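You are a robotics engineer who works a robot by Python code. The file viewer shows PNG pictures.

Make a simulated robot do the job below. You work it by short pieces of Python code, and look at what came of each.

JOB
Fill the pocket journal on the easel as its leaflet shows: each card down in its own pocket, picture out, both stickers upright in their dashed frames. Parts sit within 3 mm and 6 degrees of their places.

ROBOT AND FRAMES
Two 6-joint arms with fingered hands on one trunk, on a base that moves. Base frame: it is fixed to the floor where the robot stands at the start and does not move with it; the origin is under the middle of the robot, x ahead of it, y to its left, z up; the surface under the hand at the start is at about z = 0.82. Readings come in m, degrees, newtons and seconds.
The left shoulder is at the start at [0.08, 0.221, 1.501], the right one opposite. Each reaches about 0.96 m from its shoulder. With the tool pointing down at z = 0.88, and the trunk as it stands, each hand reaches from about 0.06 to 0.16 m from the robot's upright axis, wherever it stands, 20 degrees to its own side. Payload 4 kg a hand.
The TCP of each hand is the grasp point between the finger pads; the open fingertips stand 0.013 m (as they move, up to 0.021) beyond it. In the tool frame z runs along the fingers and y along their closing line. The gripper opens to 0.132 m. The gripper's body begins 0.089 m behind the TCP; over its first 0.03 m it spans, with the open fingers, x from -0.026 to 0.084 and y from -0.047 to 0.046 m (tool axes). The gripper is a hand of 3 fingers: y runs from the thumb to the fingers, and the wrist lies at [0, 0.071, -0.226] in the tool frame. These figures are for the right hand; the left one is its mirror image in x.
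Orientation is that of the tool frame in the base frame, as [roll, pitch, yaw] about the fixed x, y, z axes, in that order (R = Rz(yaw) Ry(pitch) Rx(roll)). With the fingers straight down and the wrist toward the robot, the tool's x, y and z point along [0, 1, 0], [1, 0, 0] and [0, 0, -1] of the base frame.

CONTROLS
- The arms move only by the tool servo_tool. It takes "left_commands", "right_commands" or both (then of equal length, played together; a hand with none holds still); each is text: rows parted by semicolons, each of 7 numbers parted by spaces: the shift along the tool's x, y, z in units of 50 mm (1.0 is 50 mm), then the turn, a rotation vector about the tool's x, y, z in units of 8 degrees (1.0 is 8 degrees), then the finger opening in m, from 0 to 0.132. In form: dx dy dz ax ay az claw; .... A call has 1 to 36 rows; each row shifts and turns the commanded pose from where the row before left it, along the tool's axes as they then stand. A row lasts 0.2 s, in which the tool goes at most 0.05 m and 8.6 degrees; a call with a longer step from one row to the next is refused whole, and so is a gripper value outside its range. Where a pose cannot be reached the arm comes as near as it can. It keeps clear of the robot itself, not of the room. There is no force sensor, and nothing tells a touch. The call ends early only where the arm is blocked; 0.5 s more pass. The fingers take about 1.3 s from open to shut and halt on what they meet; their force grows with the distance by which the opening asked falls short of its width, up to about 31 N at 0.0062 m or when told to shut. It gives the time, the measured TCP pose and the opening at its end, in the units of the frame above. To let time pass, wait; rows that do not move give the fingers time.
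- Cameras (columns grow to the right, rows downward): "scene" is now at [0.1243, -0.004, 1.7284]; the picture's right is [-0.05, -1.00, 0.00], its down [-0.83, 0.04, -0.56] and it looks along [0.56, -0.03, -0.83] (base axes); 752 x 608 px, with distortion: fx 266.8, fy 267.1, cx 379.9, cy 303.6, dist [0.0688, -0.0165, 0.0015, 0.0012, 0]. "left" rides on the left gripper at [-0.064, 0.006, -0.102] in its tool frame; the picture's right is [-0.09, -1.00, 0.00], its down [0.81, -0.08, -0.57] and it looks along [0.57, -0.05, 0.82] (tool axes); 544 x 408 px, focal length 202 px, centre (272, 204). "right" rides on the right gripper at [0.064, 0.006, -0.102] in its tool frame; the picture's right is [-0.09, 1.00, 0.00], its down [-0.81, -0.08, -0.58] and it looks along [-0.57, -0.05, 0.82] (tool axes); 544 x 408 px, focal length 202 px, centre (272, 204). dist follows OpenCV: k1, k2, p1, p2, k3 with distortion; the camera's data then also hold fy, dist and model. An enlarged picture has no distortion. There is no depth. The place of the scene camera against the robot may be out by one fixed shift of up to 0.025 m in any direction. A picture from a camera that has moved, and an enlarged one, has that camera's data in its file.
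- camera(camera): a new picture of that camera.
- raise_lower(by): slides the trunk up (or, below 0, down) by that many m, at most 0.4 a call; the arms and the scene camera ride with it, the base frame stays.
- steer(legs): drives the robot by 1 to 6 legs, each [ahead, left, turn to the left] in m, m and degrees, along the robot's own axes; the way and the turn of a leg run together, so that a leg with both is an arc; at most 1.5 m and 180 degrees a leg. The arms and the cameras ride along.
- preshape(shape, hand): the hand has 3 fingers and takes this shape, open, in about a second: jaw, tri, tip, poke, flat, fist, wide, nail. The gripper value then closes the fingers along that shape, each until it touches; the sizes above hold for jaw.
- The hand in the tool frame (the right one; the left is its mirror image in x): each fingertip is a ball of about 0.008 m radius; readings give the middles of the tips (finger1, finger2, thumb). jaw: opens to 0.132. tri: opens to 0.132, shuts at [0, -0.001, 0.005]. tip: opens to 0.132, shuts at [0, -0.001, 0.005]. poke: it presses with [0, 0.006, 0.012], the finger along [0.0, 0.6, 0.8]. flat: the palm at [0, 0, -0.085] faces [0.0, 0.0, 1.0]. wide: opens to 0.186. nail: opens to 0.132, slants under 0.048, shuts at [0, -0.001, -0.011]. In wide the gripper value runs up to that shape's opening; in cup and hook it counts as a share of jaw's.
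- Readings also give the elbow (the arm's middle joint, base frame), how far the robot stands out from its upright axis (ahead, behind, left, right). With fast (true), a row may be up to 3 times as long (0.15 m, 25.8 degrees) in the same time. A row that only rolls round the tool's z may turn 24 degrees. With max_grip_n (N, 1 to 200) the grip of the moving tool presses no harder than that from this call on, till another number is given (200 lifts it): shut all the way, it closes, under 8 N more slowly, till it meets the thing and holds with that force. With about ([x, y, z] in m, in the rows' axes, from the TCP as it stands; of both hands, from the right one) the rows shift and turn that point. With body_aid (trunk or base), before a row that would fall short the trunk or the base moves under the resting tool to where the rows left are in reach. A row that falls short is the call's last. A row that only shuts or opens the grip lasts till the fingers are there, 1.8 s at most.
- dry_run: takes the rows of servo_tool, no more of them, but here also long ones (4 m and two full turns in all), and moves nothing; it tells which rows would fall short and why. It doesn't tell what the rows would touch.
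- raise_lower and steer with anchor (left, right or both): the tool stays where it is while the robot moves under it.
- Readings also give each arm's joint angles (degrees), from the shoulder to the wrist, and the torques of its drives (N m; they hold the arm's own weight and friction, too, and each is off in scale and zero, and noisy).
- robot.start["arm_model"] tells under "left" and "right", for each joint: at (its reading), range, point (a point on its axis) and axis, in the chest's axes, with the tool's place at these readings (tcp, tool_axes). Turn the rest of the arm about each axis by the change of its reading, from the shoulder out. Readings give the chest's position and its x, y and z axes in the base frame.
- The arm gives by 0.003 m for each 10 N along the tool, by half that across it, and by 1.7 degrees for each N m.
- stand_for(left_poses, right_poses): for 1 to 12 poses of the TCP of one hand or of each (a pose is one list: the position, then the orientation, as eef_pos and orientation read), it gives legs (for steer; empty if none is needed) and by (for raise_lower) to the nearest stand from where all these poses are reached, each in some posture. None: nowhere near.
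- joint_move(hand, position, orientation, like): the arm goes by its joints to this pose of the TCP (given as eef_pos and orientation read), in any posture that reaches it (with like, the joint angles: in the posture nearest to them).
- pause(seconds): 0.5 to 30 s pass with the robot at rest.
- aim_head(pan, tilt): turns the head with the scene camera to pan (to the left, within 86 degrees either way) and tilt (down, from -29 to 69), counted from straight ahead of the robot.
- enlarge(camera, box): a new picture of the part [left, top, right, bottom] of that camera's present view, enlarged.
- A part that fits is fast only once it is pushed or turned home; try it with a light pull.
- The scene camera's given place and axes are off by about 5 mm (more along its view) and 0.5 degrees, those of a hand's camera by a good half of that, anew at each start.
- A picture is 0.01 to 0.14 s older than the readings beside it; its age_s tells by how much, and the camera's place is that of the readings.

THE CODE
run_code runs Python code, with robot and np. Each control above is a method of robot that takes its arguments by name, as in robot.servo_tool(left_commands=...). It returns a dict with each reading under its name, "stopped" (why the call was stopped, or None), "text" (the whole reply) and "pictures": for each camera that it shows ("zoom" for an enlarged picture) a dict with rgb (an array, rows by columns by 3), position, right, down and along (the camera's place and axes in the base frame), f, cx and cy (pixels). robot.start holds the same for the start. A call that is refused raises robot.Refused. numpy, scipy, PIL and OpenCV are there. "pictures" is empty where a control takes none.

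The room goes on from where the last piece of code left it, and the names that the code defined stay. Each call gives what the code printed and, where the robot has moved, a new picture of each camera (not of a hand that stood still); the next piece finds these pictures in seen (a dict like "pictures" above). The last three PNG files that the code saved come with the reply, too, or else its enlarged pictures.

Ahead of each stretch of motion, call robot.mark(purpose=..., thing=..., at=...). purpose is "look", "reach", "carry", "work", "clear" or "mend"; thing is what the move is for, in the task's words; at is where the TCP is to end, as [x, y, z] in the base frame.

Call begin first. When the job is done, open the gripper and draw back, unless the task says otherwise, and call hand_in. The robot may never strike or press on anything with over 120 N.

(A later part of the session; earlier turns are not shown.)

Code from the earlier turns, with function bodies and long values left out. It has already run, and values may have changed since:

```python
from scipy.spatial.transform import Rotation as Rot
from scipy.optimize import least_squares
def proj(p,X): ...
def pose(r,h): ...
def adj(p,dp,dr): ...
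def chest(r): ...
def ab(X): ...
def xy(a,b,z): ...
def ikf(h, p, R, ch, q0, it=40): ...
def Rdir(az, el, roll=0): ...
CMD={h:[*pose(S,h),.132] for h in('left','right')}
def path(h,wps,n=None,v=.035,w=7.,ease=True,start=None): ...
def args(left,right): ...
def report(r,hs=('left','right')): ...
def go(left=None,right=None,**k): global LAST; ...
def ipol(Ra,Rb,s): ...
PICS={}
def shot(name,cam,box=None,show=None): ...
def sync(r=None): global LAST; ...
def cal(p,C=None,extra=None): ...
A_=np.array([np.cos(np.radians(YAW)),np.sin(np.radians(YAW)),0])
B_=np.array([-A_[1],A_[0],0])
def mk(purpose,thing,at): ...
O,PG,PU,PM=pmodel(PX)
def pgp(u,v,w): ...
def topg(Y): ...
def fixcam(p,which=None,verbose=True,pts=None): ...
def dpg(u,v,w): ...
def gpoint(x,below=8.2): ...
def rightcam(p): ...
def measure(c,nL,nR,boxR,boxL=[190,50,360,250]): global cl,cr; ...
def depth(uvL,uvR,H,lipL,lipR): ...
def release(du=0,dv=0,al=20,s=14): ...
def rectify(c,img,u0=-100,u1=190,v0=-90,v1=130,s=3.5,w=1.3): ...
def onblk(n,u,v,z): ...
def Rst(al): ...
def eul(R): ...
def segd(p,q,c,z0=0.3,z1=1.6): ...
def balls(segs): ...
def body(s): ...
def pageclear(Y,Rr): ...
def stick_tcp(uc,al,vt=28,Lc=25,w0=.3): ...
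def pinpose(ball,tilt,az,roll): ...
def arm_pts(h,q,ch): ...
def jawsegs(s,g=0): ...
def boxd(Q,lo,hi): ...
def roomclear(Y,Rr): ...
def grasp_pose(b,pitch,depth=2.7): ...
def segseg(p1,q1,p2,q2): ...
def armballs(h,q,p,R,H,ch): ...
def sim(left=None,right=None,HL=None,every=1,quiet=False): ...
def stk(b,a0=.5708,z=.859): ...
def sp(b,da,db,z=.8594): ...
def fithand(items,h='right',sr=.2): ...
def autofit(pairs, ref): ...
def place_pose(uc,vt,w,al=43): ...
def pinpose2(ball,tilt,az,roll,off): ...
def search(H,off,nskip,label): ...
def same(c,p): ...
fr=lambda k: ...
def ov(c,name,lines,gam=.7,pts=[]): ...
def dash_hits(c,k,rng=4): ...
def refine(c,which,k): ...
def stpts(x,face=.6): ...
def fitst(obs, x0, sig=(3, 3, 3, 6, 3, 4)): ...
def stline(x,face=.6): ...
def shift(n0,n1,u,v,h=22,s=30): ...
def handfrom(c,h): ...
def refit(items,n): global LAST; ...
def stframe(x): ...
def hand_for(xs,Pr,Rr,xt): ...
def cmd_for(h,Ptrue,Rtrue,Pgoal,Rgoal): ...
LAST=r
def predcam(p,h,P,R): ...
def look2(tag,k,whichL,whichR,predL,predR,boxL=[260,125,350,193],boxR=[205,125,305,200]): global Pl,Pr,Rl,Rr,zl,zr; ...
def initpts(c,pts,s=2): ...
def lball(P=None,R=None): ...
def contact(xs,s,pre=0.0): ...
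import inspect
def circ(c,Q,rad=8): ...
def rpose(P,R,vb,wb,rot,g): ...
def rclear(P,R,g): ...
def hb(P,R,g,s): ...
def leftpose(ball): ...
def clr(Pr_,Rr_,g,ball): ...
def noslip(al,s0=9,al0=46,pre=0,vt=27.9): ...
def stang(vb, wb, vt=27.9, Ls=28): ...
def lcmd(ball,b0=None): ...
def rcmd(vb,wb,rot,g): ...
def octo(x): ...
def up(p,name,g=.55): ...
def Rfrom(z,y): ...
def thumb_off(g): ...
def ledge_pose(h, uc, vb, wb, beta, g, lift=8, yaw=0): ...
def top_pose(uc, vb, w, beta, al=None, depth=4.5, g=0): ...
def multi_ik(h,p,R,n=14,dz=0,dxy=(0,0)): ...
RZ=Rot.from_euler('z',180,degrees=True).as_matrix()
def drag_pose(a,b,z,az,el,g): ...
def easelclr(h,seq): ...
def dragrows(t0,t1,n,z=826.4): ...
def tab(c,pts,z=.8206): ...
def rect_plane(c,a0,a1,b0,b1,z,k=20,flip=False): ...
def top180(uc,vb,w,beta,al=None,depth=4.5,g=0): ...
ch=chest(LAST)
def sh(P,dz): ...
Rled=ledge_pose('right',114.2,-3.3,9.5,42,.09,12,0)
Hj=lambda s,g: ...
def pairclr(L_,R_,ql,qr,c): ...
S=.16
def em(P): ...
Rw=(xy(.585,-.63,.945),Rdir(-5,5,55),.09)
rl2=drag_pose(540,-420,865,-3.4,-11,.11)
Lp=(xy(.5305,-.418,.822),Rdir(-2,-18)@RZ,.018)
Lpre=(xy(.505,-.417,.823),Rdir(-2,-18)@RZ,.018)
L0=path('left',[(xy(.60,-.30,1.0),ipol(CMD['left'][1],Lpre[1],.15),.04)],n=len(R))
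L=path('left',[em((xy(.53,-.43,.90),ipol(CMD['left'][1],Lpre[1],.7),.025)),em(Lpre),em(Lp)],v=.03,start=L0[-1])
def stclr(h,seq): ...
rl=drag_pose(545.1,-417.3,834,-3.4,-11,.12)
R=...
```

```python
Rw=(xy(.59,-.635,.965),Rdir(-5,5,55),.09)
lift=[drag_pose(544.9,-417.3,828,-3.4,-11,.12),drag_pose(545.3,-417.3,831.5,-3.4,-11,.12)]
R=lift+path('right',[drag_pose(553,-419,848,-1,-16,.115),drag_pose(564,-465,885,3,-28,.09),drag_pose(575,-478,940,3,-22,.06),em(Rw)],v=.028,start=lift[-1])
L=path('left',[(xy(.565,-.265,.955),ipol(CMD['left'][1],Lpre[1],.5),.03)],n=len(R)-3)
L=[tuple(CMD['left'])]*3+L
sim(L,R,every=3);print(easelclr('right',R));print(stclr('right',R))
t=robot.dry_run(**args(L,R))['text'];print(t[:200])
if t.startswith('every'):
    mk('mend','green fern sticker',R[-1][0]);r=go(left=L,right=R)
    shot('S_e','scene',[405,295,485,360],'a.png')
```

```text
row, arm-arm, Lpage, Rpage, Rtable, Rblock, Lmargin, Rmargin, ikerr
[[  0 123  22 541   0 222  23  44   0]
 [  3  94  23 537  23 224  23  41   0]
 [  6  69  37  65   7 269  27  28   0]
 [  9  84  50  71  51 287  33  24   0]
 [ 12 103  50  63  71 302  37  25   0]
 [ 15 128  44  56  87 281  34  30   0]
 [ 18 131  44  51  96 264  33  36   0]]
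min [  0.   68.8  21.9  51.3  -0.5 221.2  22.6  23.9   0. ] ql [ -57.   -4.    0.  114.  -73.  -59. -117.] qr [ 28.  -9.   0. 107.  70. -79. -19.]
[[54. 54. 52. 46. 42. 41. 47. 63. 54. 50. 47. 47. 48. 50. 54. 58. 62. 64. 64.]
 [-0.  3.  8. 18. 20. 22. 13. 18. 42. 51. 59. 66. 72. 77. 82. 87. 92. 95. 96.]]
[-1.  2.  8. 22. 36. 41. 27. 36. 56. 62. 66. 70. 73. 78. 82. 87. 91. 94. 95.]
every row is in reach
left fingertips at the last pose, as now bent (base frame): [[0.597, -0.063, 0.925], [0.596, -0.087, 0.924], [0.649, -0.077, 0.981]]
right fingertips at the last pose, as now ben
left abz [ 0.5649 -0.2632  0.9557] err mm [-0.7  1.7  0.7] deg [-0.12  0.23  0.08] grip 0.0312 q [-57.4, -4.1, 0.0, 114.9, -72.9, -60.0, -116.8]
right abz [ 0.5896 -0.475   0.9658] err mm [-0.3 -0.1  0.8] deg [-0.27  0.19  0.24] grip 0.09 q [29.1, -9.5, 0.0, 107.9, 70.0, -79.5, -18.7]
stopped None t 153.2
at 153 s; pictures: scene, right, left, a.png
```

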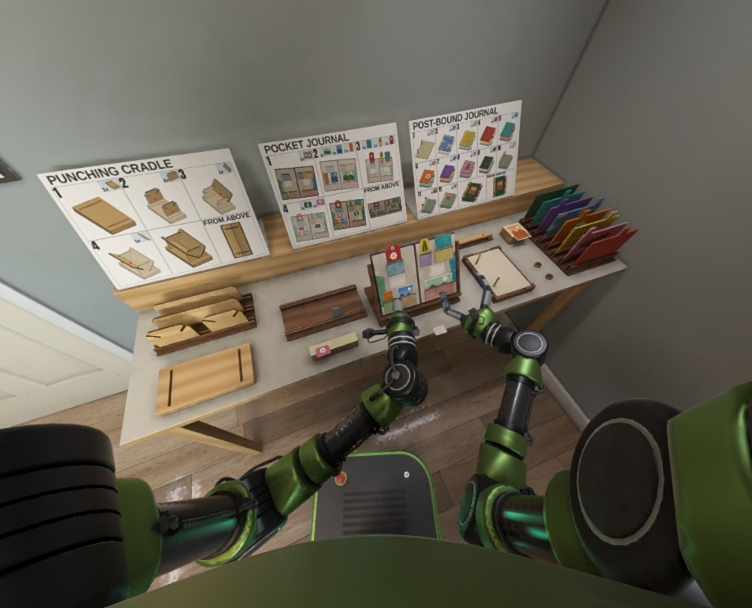

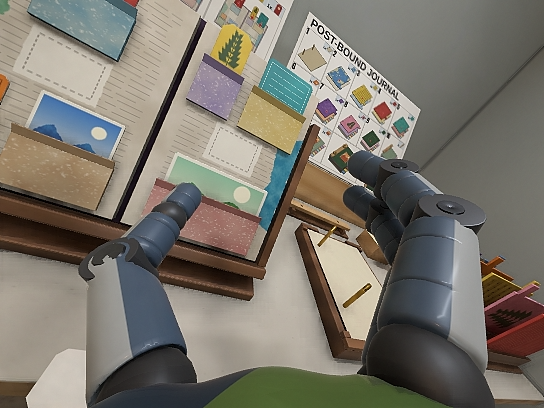

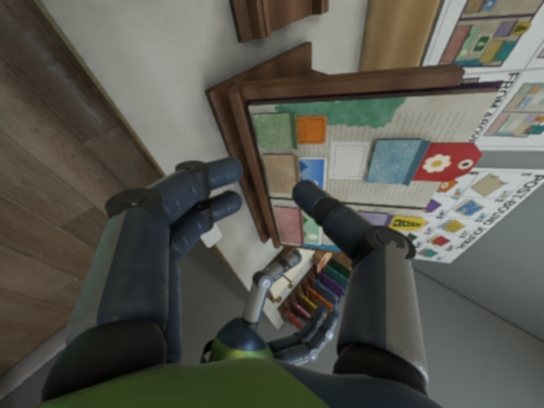

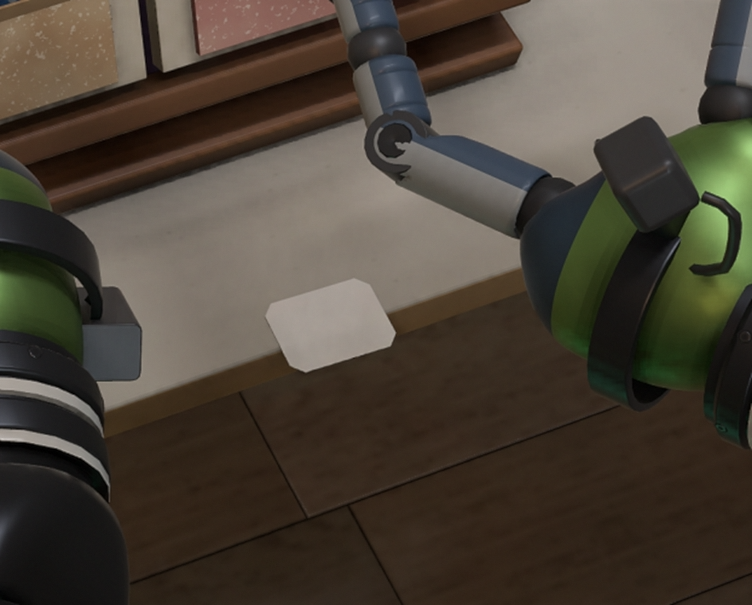

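```python
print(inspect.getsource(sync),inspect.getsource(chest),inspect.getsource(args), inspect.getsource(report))
c0=chest(LAST);b0_=LAST['robot x, y, heading']
d=-B_*S
mk('mend','green fern sticker',CMD['left'][0]+d)
r=robot.steer(legs=[[round(float(d[0]),4),round(float(d[1]),4),0]]);LAST=r
print(r['stopped'],b0_,r['robot x, y, heading'],chest(r)[0]-c0[0])
for h in('left','right'): print(h,ab(pose(r,h)[0])*1000,ab(pose(r,h)[0]-CMD[h][0])*1000,np.degrees(Rot.from_matrix(pose(r,h)[1]@CMD[h][1].T).as_rotvec()))
```

```text
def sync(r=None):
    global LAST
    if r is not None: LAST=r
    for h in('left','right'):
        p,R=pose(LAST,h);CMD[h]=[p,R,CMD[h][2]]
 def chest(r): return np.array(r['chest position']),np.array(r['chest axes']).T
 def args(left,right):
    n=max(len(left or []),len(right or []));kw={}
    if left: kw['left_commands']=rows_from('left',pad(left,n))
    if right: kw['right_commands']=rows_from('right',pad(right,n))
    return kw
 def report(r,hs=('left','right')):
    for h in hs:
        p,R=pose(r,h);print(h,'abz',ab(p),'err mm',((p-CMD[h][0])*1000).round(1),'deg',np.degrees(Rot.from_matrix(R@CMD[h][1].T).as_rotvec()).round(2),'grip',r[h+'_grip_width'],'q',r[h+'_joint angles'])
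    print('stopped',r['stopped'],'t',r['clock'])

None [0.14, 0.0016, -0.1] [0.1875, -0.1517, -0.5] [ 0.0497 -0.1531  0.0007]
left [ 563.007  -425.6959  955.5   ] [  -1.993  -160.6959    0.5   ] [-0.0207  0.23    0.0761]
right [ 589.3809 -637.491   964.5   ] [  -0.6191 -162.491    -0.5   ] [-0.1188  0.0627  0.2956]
at 155 s; pictures: scene, right, left
```

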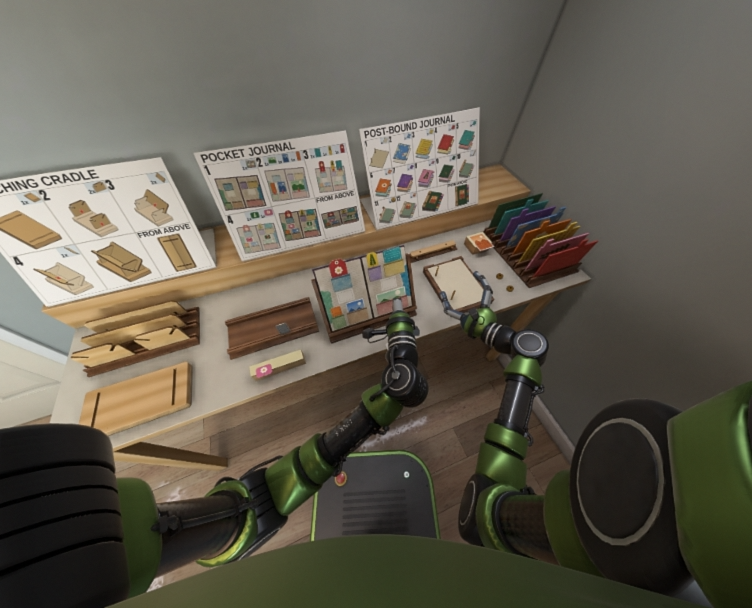

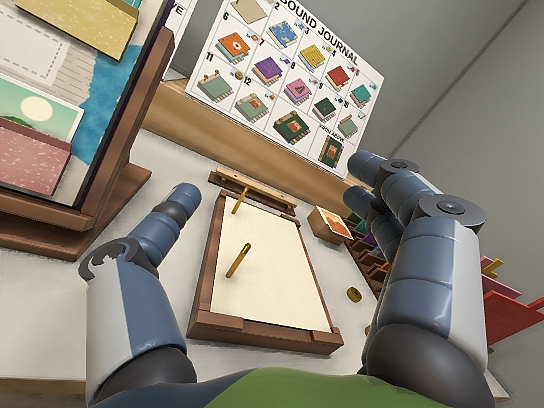

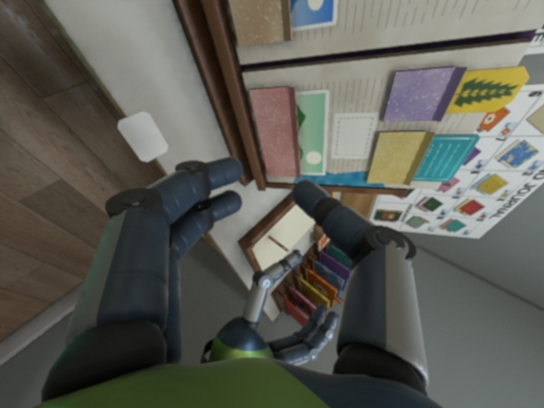

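```python
for h in('left','right'): CMD[h][0]=CMD[h][0]+xy(-.001,-.162,0)
ch=chest(LAST)
full=shot('L8f','left');cL=fixcam(full,['pu','ye','pk'])
p=shot('Le1','left',[100,100,190,168]);zf=same(cL,p);up(p,'c.png',.8)
Lpre=(xy(.505,-.417,.823),Rdir(-2,-18)@RZ,.018)
L=path('left',[(xy(.515,-.421,.885),ipol(CMD['left'][1],Lpre[1],.65),.022),Lpre],v=.026)
sim(L,None,every=2);print(stclr('left',L),easelclr('left',L))
t=robot.dry_run(**args(L,None))['text'];print(t[:200])
if t.startswith('every'):
    mk('mend','green fern sticker',L[-1][0]);r=go(left=L);print(r['left_fingertips'])
    up(shot('Le2','left',[205,125,335,223]),'a.png',.7)
```

```text
cam fix [-0.1 -1.5 -0.2] [-0.2   0.01  0.  ] n 143 med px 0.24461485873534866
row, arm-arm, Lpage, Rpage, Rtable, Rblock, Lmargin, Rmargin, ikerr
[[  0 123  52 477  96 423  34  36   0]
 [  2  60 101 477  96 423  41  36   0]
 [  4  35 106 477  96 423  31  36   0]
 [  6  59  99 477  96 423  20  36   0]]
min [  0.   34.7  52.3 477.4  95.6 422.7  18.4  36.3   0. ] ql [ -73.    7.    0.   62. -111.  -97.  -70.] qr [ 29.  -9.   0. 107.  70. -79. -19.]
[102.  87.  68.  49.  31.  17.  18.  15.] [[ 80.  80.  82.  82.  80.  83.  85.  86.]
 [102.  89.  71.  54.  39.  29.  29.  25.]]
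every row is in reach
left fingertips at the last pose, as now bent (base frame): [[0.602, -0.228, 0.801], [0.608, -0.251, 0.8], [0.618, -0.235, 0.846]]
left abz [ 0.5041 -0.4137  0.8251] err mm [-1.9  2.9  2.1] deg [-0.12  0.07 -0.15] grip 0.0179 q [-73.1, 6.0, 0.0, 63.7, -110.9, -96.8, -70.6]
stopped None t 157.3
[[-0.0116, 0.0176, 0.0055], [0.0118, 0.0168, 0.0053], [0.0004, -0.018, 0.0044]]
at 157 s; pictures: scene, left, c.png, a.png
```

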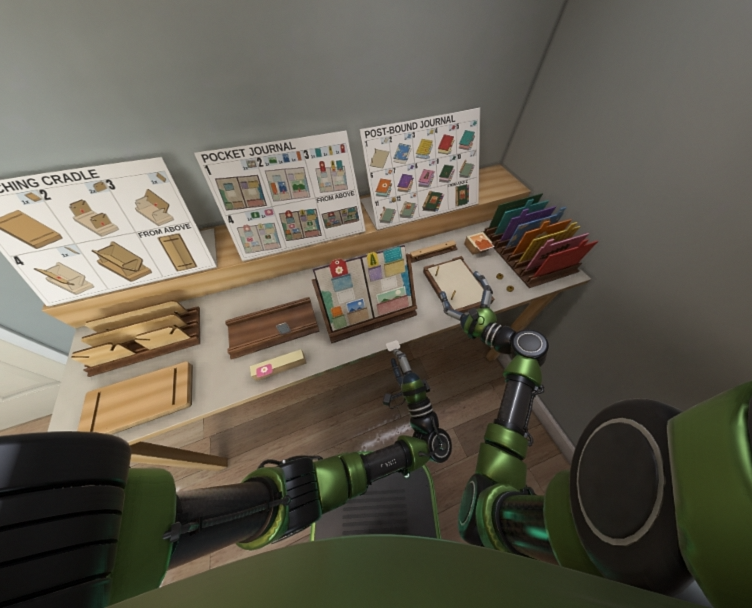

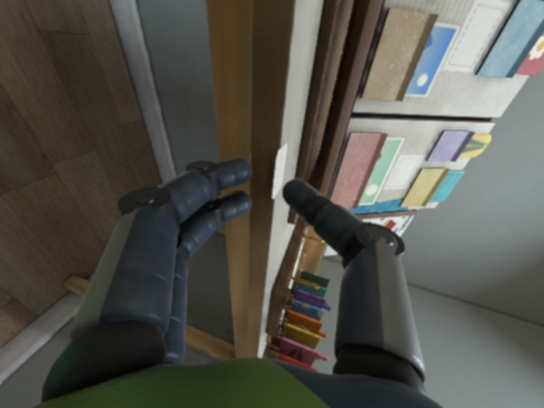

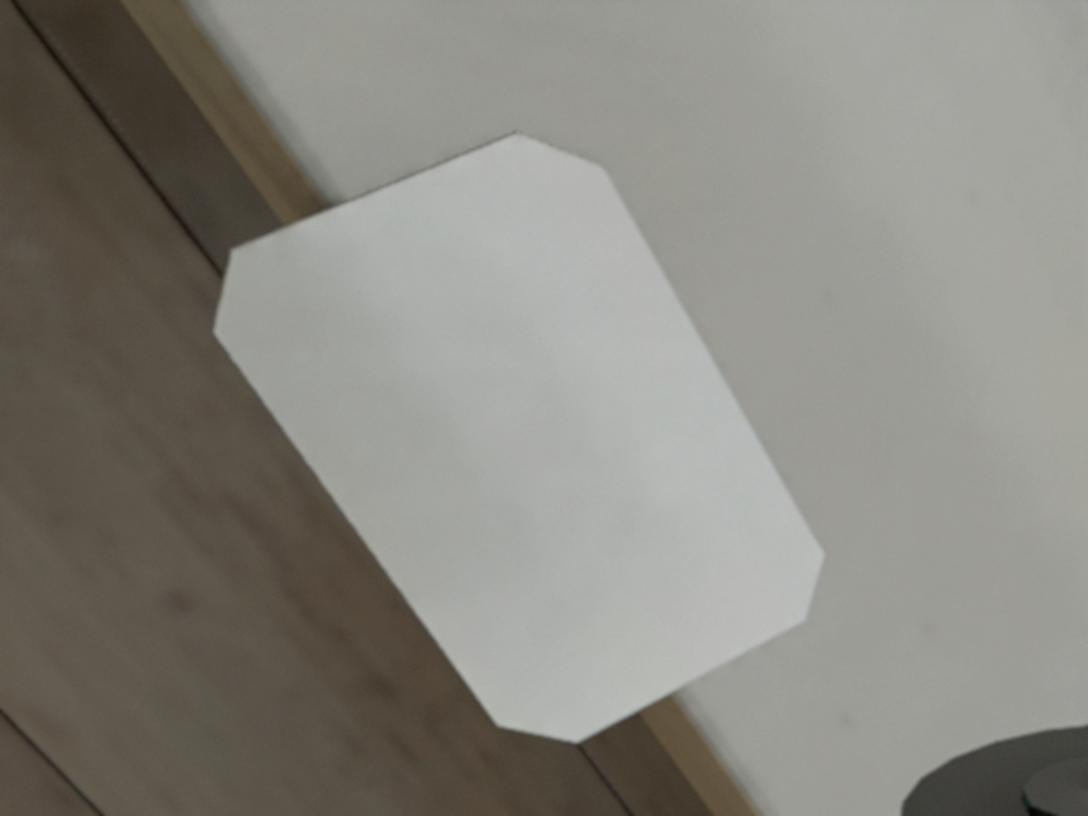

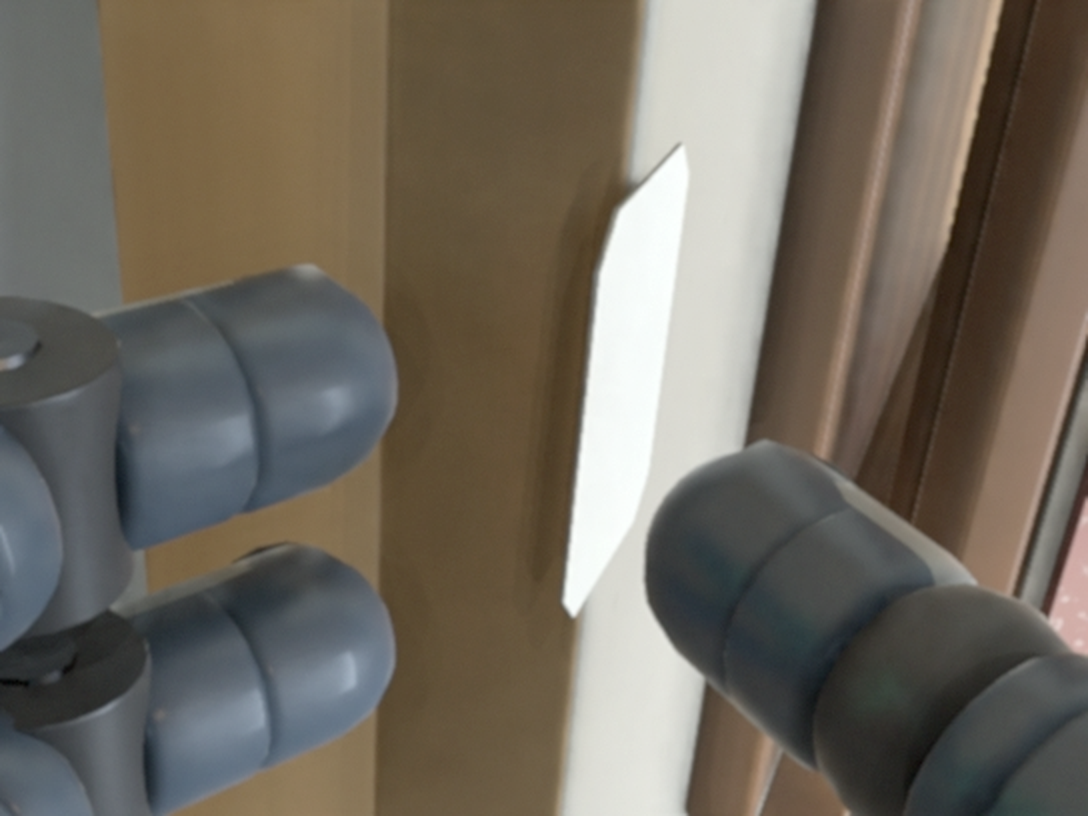

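```python
zf=same(cL,PICS['Le1'])
C8=tab(zf,[(516,133),(605,168),(824,553),(805,620),(578,741),(497,724),(214,330),(232,250)]);print(C8.round(1),C8.mean(0))
print(tab(zf,[(178,0),(322,200),(677,695),(757,812)],.82).round(1))
full=shot('L9f','left');c9=fixcam(full,['pu','ye','pk','br'])
P9,R9=handfrom(c9,'left');print('true from page',ab(P9)*1000,np.degrees(Rot.from_matrix(R9@CMD['left'][1].T).as_rotvec()))
z9=same(c9,PICS['Le2'])
W8=np.array([xy(*(x/1000)) for x in C8])
print((proj(z9,W8)*2+.5).round(0))
```

```text
[[ 555.8 -398.   820.6]
 [ 559.8 -402.3  820.6]
 [ 558.5 -433.9  820.6]
 [ 554.4 -437.8  820.6]
 [ 534.6 -437.1  820.6]
 [ 530.6 -432.8  820.6]
 [ 532.  -401.   820.6]
 [ 536.  -397.2  820.6]] [ 545.2045 -417.5098  820.6   ]
[[ 542.5 -383.7  820. ]
 [ 542.6 -396.9  820. ]
 [ 542.8 -438.2  820. ]
 [ 542.6 -450.1  820. ]]
cam fix [ 0.3 -0.2  0.6] [-0.08  0.   -0.08] n 156 med px 0.24849448969626114
true from page [ 505.1742 -413.0092  823.9807] [-0.1806  0.121  -0.1907]
[[684. 151.]
 [690. 182.]
 [650. 474.]
 [635. 525.]
 [577. 620.]
 [568. 606.]
 [603. 280.]
 [622. 219.]]
at 157 s; pictures: none, as the robot has not moved
```

```python
Pg,Rg=xy(.5305,-.4172,.822),Rdir(-2.4,-18)@RZ
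pc,Rc=cmd_for('left',P9+xy(0,-.0002,0),R9,Pg,Rg)
L=path('left',[(pc,Rc,.018)],n=5)
t=robot.dry_run(**args(L,None))['text'];print(t[:60])
mk('mend','green fern sticker',pc);r=go(left=L);print(r['left_fingertips'])
up(shot('Le3','left',[220,135,320,210]),'a.png',.7)
full=shot('L10f','left');c9=fixcam(full,['pu','ye','pk','br'])
P9,R9=handfrom(c9,'left');print('true from page',ab(P9)*1000,np.degrees(Rot.from_matrix(R9@Rg.T).as_rotvec()))
z9=same(c9,PICS['Le3']);ov(z9,'b.png',[list(W8)+[W8[0]],[xy(.5426,-.38,.82),xy(.5426,-.46,.82)]])
```

```text
every row is in reach
left fingertips at the last pose, as n
left abz [ 0.5284 -0.4172  0.8213] err mm [-3.   3.1  0.3] deg [-0.3   0.19  0.06] grip 0.0184 q [-69.5, 7.1, 0.0, 61.9, -111.9, -94.0, -68.8]
stopped None t 158.6
[[-0.0116, 0.0176, 0.0055], [0.0114, 0.0169, 0.0058], [0.0004, -0.018, 0.0044]]
cam fix [ 0.2 -0.   0.5] [-0.03  0.   -0.02] n 166 med px 0.23222202228718647
true from page [ 529.4901 -418.3023  821.5818] [-0.1957  0.2212  0.3293]
at 159 s; pictures: scene, left, a.png, b.png
```

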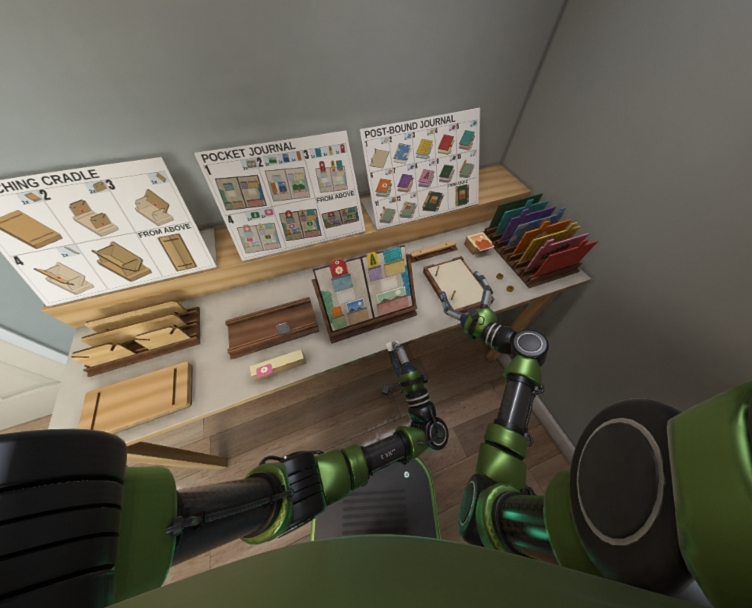

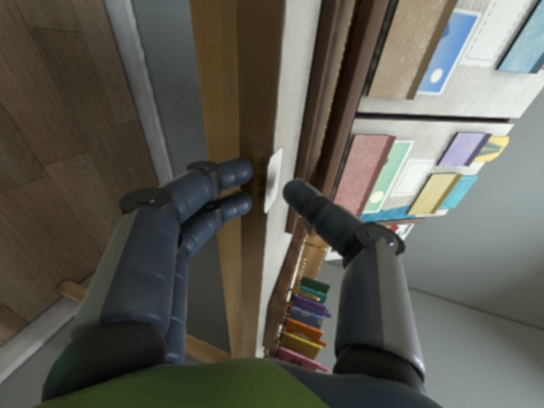

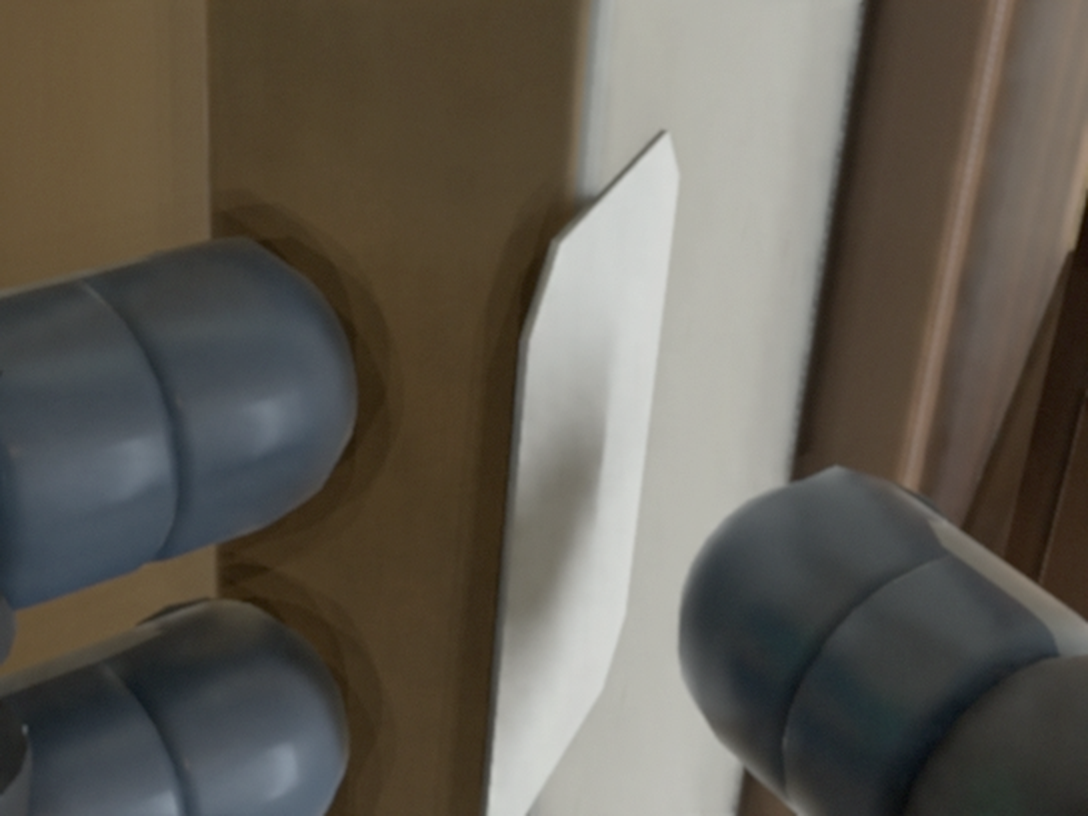

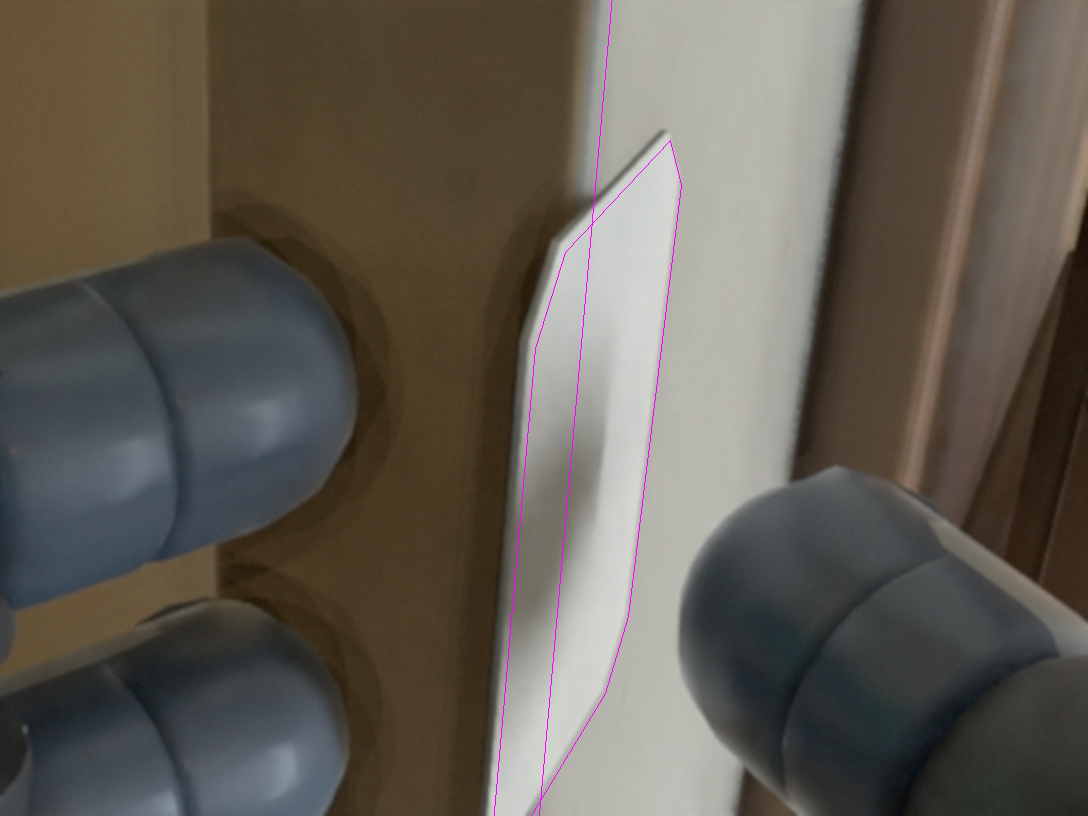

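```python
obs={0:(667,131),1:(679,174),2:(626,614),3:(602,690),6:(527,338),7:(556,242)}
def f(x): return np.r_[np.concatenate([proj(adj(z9,x[:3],x[3:]),W8[k])[0]-((np.array(uv)+.5)/2-.5) for k,uv in obs.items()]),x[:3]/.002,x[3:]/np.radians(.15)]
so=least_squares(f,np.zeros(6),x_scale=.001);print(so.x[:3]*1000,so.fun[:-6].round(1))
zz=adj(z9,so.x[:3],so.x[3:]);Pq,Rq=handfrom(zz,'left');print(ab(Pq)*1000)
for o in[(-11.6,8,5.3),(11.6,8,5.3),(0,-8.5,4.3)]: print((ab(Pq+Rq@np.array(o)/1000)*1000).round(1))
def circ3(c,X,rad=8):
    d=X-c['position'];d/=np.linalg.norm(d);e1=np.cross(d,[0,0,1]);e1/=np.linalg.norm(e1);e2=np.cross(d,e1)
    return [[X+rad/1000*(np.cos(t)*e1+np.sin(t)*e2) for t in np.linspace(0,2*np.pi,25)]]
ls=[list(W8)+[W8[0]]]
for o in r['left_fingertips']: ls+=circ3(zz,Pq+Rq@np.array(o))
ov(zz,'b.png',ls)
```

```text
[ 1.8347 -0.6483  0.292 ] [-0.4 -0.8 -0.7  0.7 -0.6 -0.5 -0.2  0.4  0.4  0.3  1.1 -0.1]
[ 530.9363 -419.4918  821.5726]
[ 533.9 -408.   812.3]
[ 533.  -431.2  812.3]
[ 537.7 -419.7  828.3]
at 159 s; pictures: b.png
```

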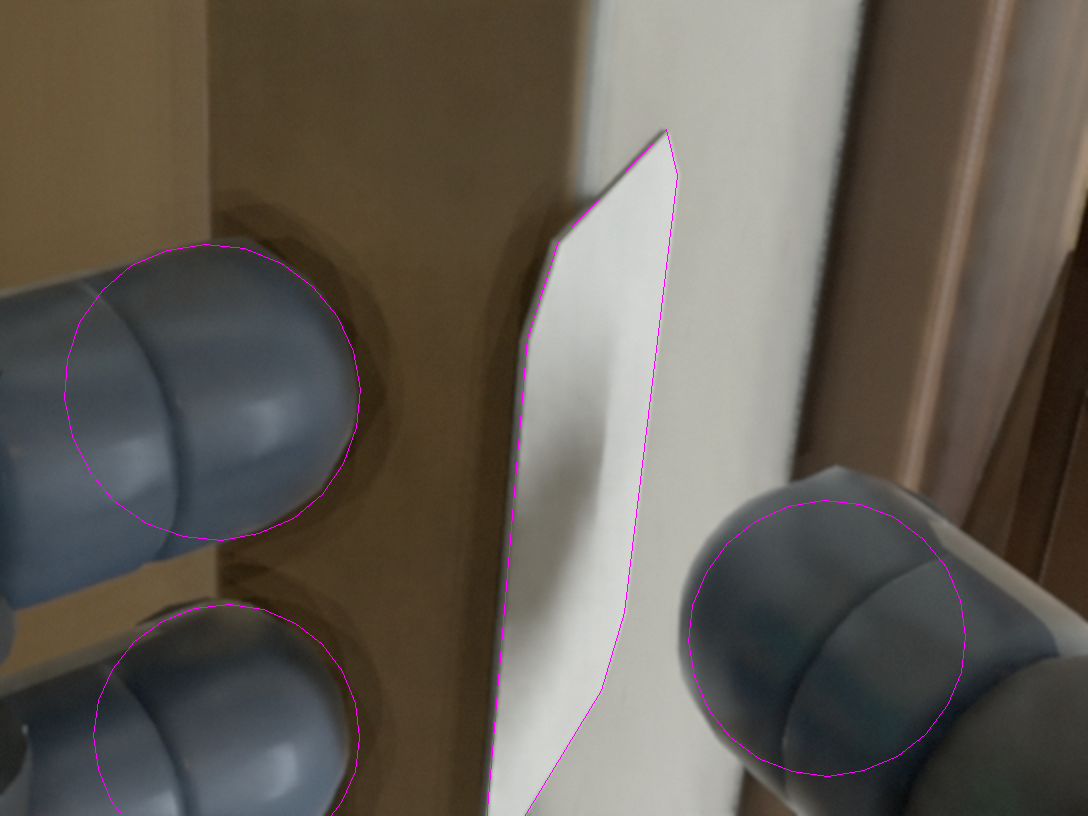

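```python
pc=CMD['left'][0]+xy(0,.0015,0);Rc=CMD['left'][1]
L=[(pc,Rc,.018),(pc,Rc,.018),(pc,Rc,0.)]
r=go(left=L,max_grip_n=5);print(r['left_fingertips'])
up(shot('Le4','left',[220,135,320,210]),'a.png',.7)
shot('S_e2','scene',[375,332,415,364],'b.png')
```

```text
left abz [ 0.5294 -0.4176  0.8225] err mm [-1.5  1.5  1.5] deg [-0.3   0.19  0.06] grip 0.0 q [-69.5, 6.9, 0.0, 62.3, -111.9, -93.8, -68.9]
stopped None t 160.4
[[-0.0117, 0.0059, 0.0044], [0.013, 0.0063, 0.0049], [0.0005, -0.0084, 0.0024]]
at 160 s; pictures: scene, left, a.png, b.png
```

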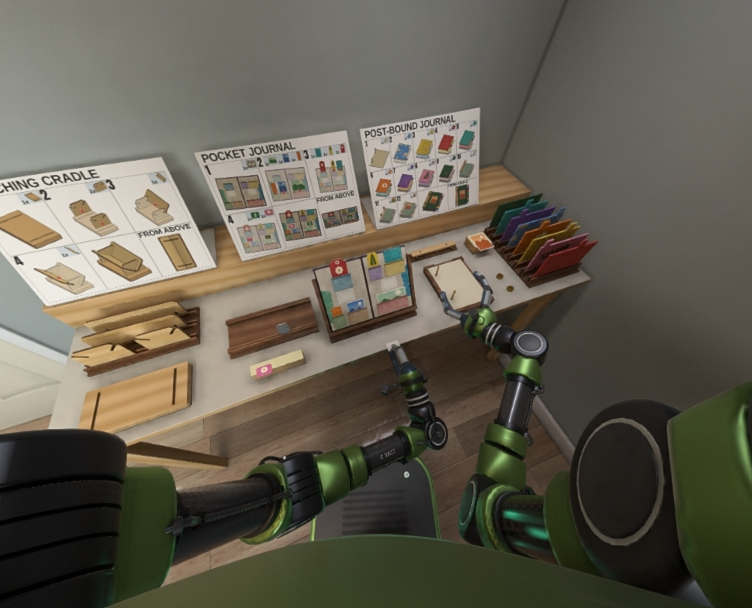

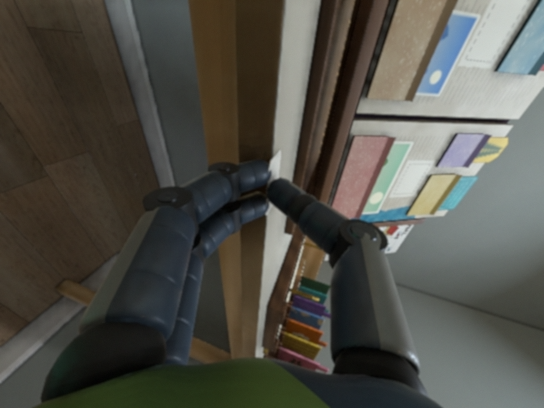

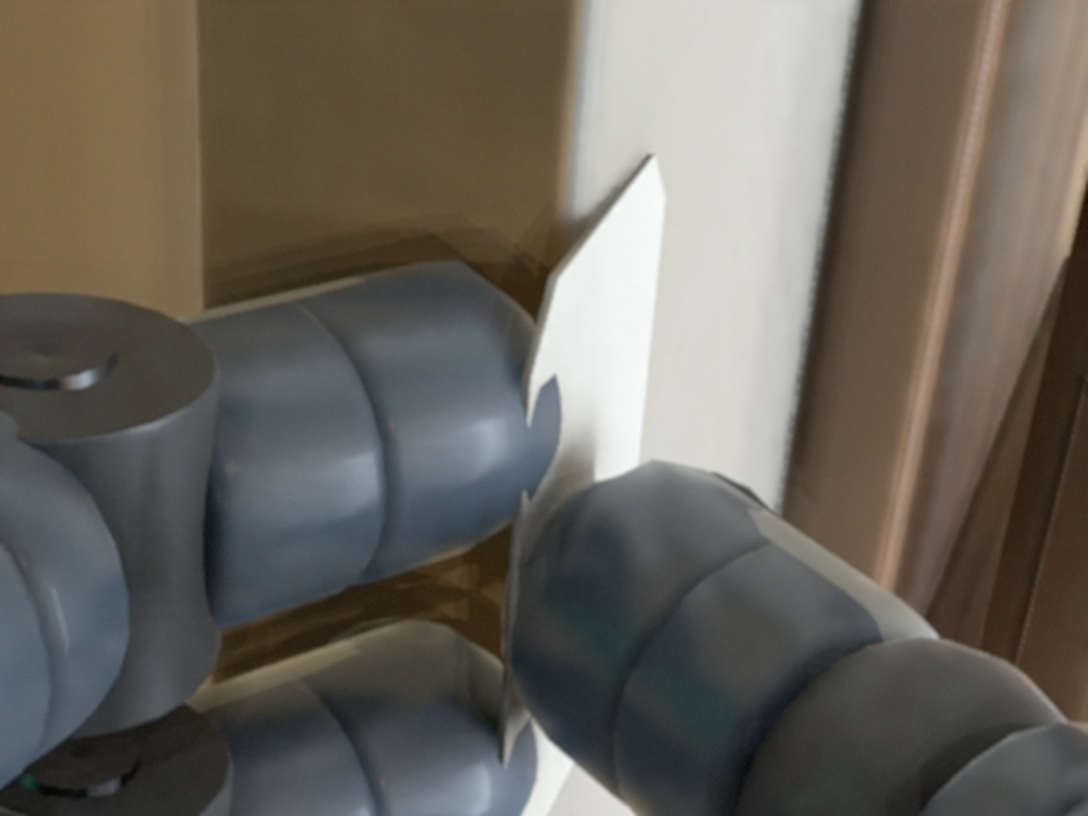

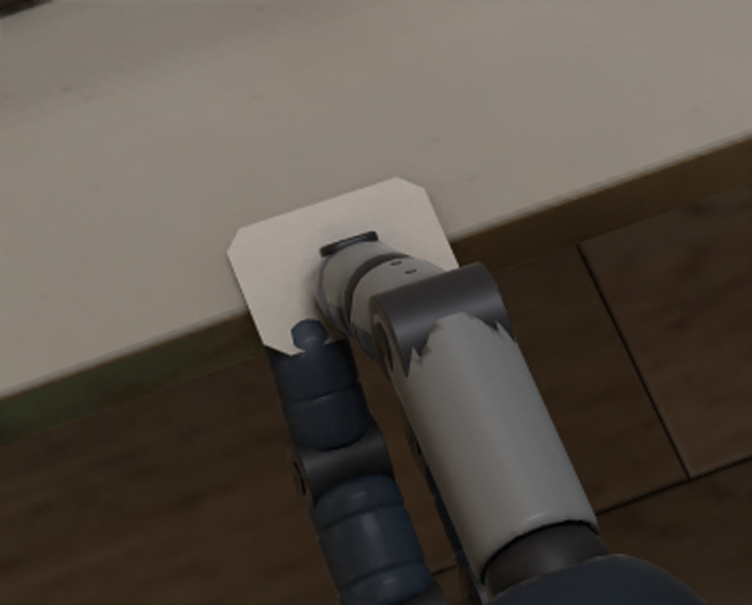

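```python
p0,R0=CMD['left'][:2]
L=[(p0+xy(a/1000,0,z/1000),R0,0.) for a,z in[(0,1.5),(0,4.5),(.3,9),(1.5,15),(5,23),(11,33),(18,44),(22,50)]]
print(easelclr('left',L));print(robot.dry_run(**args(L,None))['text'][:40])
mk('mend','green fern sticker',L[-1][0])
r=go(left=L);print(r['left_fingertips'])
up(shot('Le5','left',[220,135,320,210]),'a.png',.7)
up(shot('Re5','right',[0,200,200,350]),'c.png',.7)
c=cal(shot('S_','scene'));uv=proj(c,CMD['left'][0]+xy(.015,0,0))[0]
shot('S_e3','scene',[int(uv[0])-20,int(uv[1])-16,int(uv[0])+20,int(uv[1])+16],'b.png')
```

```text
[[63. 63. 63. 62. 58. 52. 46. 43.]
 [ 1.  1.  1.  2.  7. 13. 19. 23.]]
every row is in reach
left fingertips at
left abz [ 0.5519 -0.4169  0.8719] err mm [-1.2  2.3  0.9] deg [-0.36  0.38  0.06] grip 0.0 q [-66.3, 3.6, 0.0, 75.3, -112.8, -87.2, -76.8]
stopped None t 162.6
[[-0.0117, 0.0059, 0.0044], [0.013, 0.0063, 0.0049], [0.0005, -0.0084, 0.0024]]
at 163 s; pictures: scene, left, a.png, c.png, b.png
```

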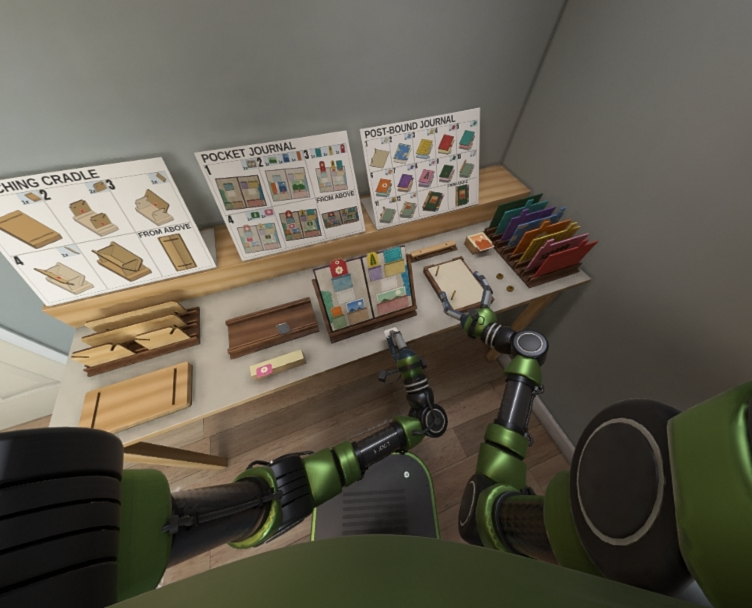

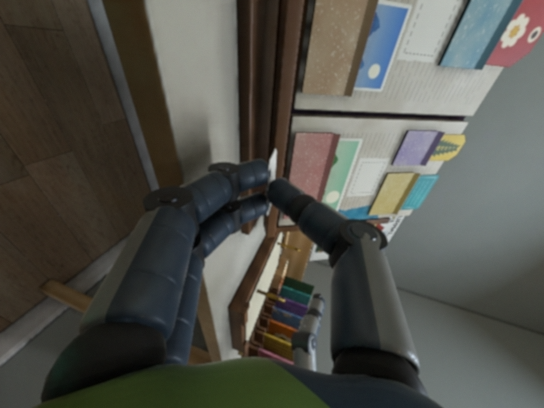

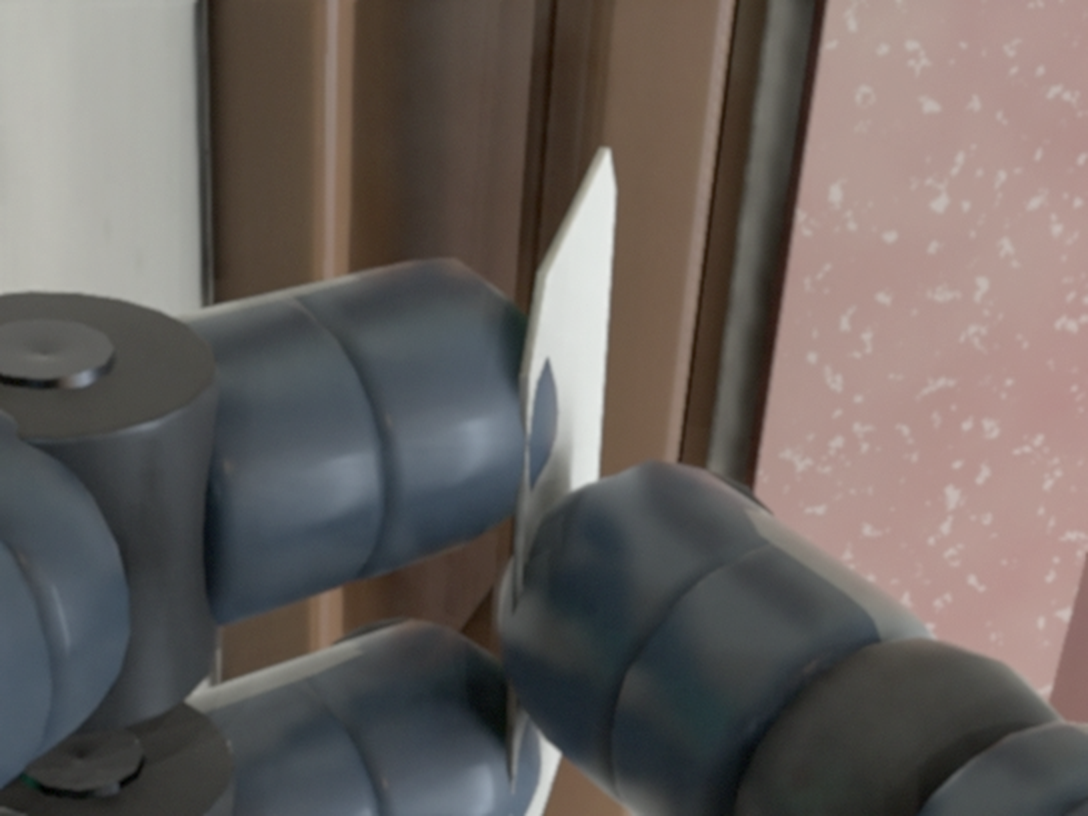

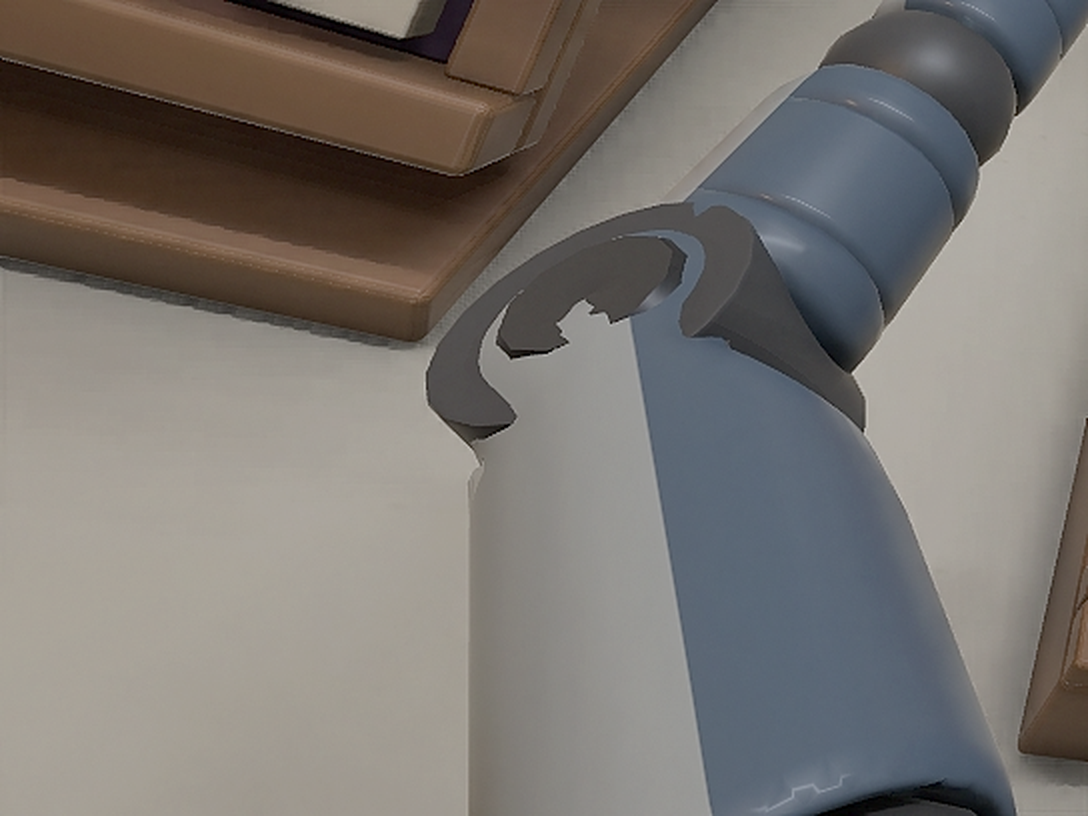

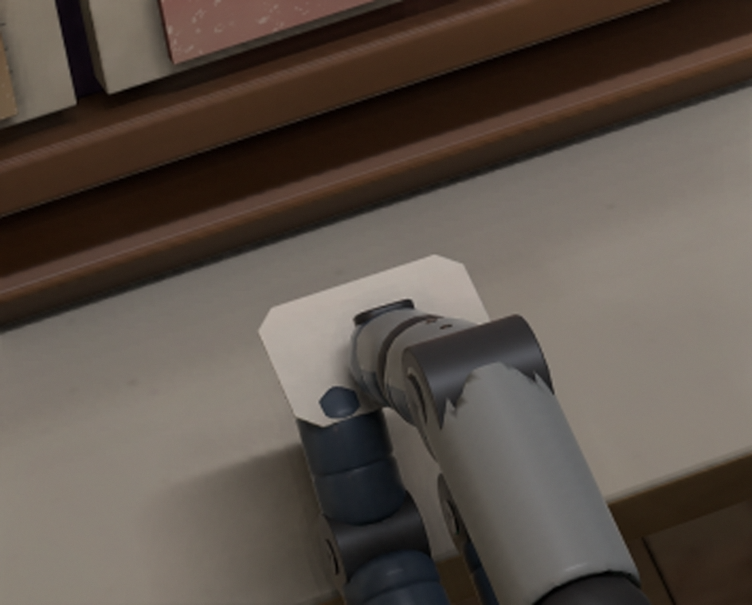

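```python
SB=dict(BL=(-16,0),BR=(16,0),LL=(-20,4),LR=(20,4),UL=(-20,24),UR=(20,24),TL=(-16,28),TR=(16,28))
def sbM(x): return Rot.from_euler('zyx',[x[5],x[4],x[3]],degrees=True).as_matrix()
def sbframe(x): return pgp(*x[:3]),PG@sbM(x)
def sbpts(fr_,face=.6): return {k:fr_[0]+fr_[1]@np.array([a,b,face])/1000 for k,(a,b) in SB.items()}
def sbline(fr_,face=.6):
    P=sbpts(fr_,face);return [[P[k] for k in('BL','LL','UL','TL','TR','UR','LR','BR','BL')]]
def sbx(fr_):
    e=Rot.from_matrix(PG.T@fr_[1]).as_euler('zyx',degrees=True);return np.r_[topg(fr_[0]),e[2],e[1],e[0]]
def fitsb(obs,fr0,sig=(2,2,2,5,3,4)):
    def F(x): return fr0[0]+fr0[1]@x[:3]/1000,fr0[1]@Rot.from_rotvec(np.radians(x[3:])).as_matrix()
    def f(x):
        r=[]
        for c,face,d,s in obs:
            P=sbpts(F(x),face)
            for k,uv in d.items(): r+=list(proj(c,P[k])[0]-((np.array(uv)+.5)/s-.5))
        return np.r_[r,x/np.array(sig)]
    so=least_squares(f,np.zeros(6));print('d',so.x.round(2),'res',so.fun[:-6].round(1));return F(so.x)
Pq,Rq=pose(LAST,'left');cq=predcam(PICS['Le5'],'left',Pq,Rq)
M0=np.array([[1,0,0],[0,0,1],[0,-1,0]],float)  # columns: sticker x,y,n in the tool frame
fr0=(Pq+Rq@np.array([0,-.002,.028]),Rq@M0)
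fr1=fitsb([(cq,0,dict(LL=(607,147),BL=(617,190),UL=(541,272),TL=(526,372)),2)],fr0,sig=(2,3,2,10,3,4))
INH=(Rq.T@(fr1[0]-Pq),Rq.T@fr1[1]);print(INH[0]*1000,Rot.from_matrix(M0.T@INH[1]).as_rotvec(degrees=True))
ov(cq,'a.png',sbline(fr1,0))
def hold_pose(x,inh=None,g=0.):
    inh=inh or INH;p,M=sbframe(np.array(x,float));R=M@inh[1].T;return p-R@inh[0],R,g
for al in(36,40,44):
    P=hold_pose([114.2,.7,0,al,0,0]);Y,ra=hb(*P,-1);print(al,'beta',np.degrees(np.arcsin(-(PG.T@P[1][:,2])[2])).round(1),pageclear(Y,ra).min().round(1),np.argmin(pageclear(Y,ra)),topg(Y[0]).round(1))
```

```text
d [-0.45 -0.45 -3.22 10.62  3.09  0.33] res [ 0.3  0.3 -0.5 -0.3  0.6 -0.3 -0.5  0.3]
[-0.4502 -5.2174 28.4455] [10.6171  3.087   0.327 ]
36 beta 25.4 -11.4 9 [115.   23.6   8. ]
40 beta 29.4 -10.7 9 [115.   23.    9.6]
44 beta 33.4 -5.3 9 [115.   22.3  11.2]
at 163 s; pictures: a.png
```

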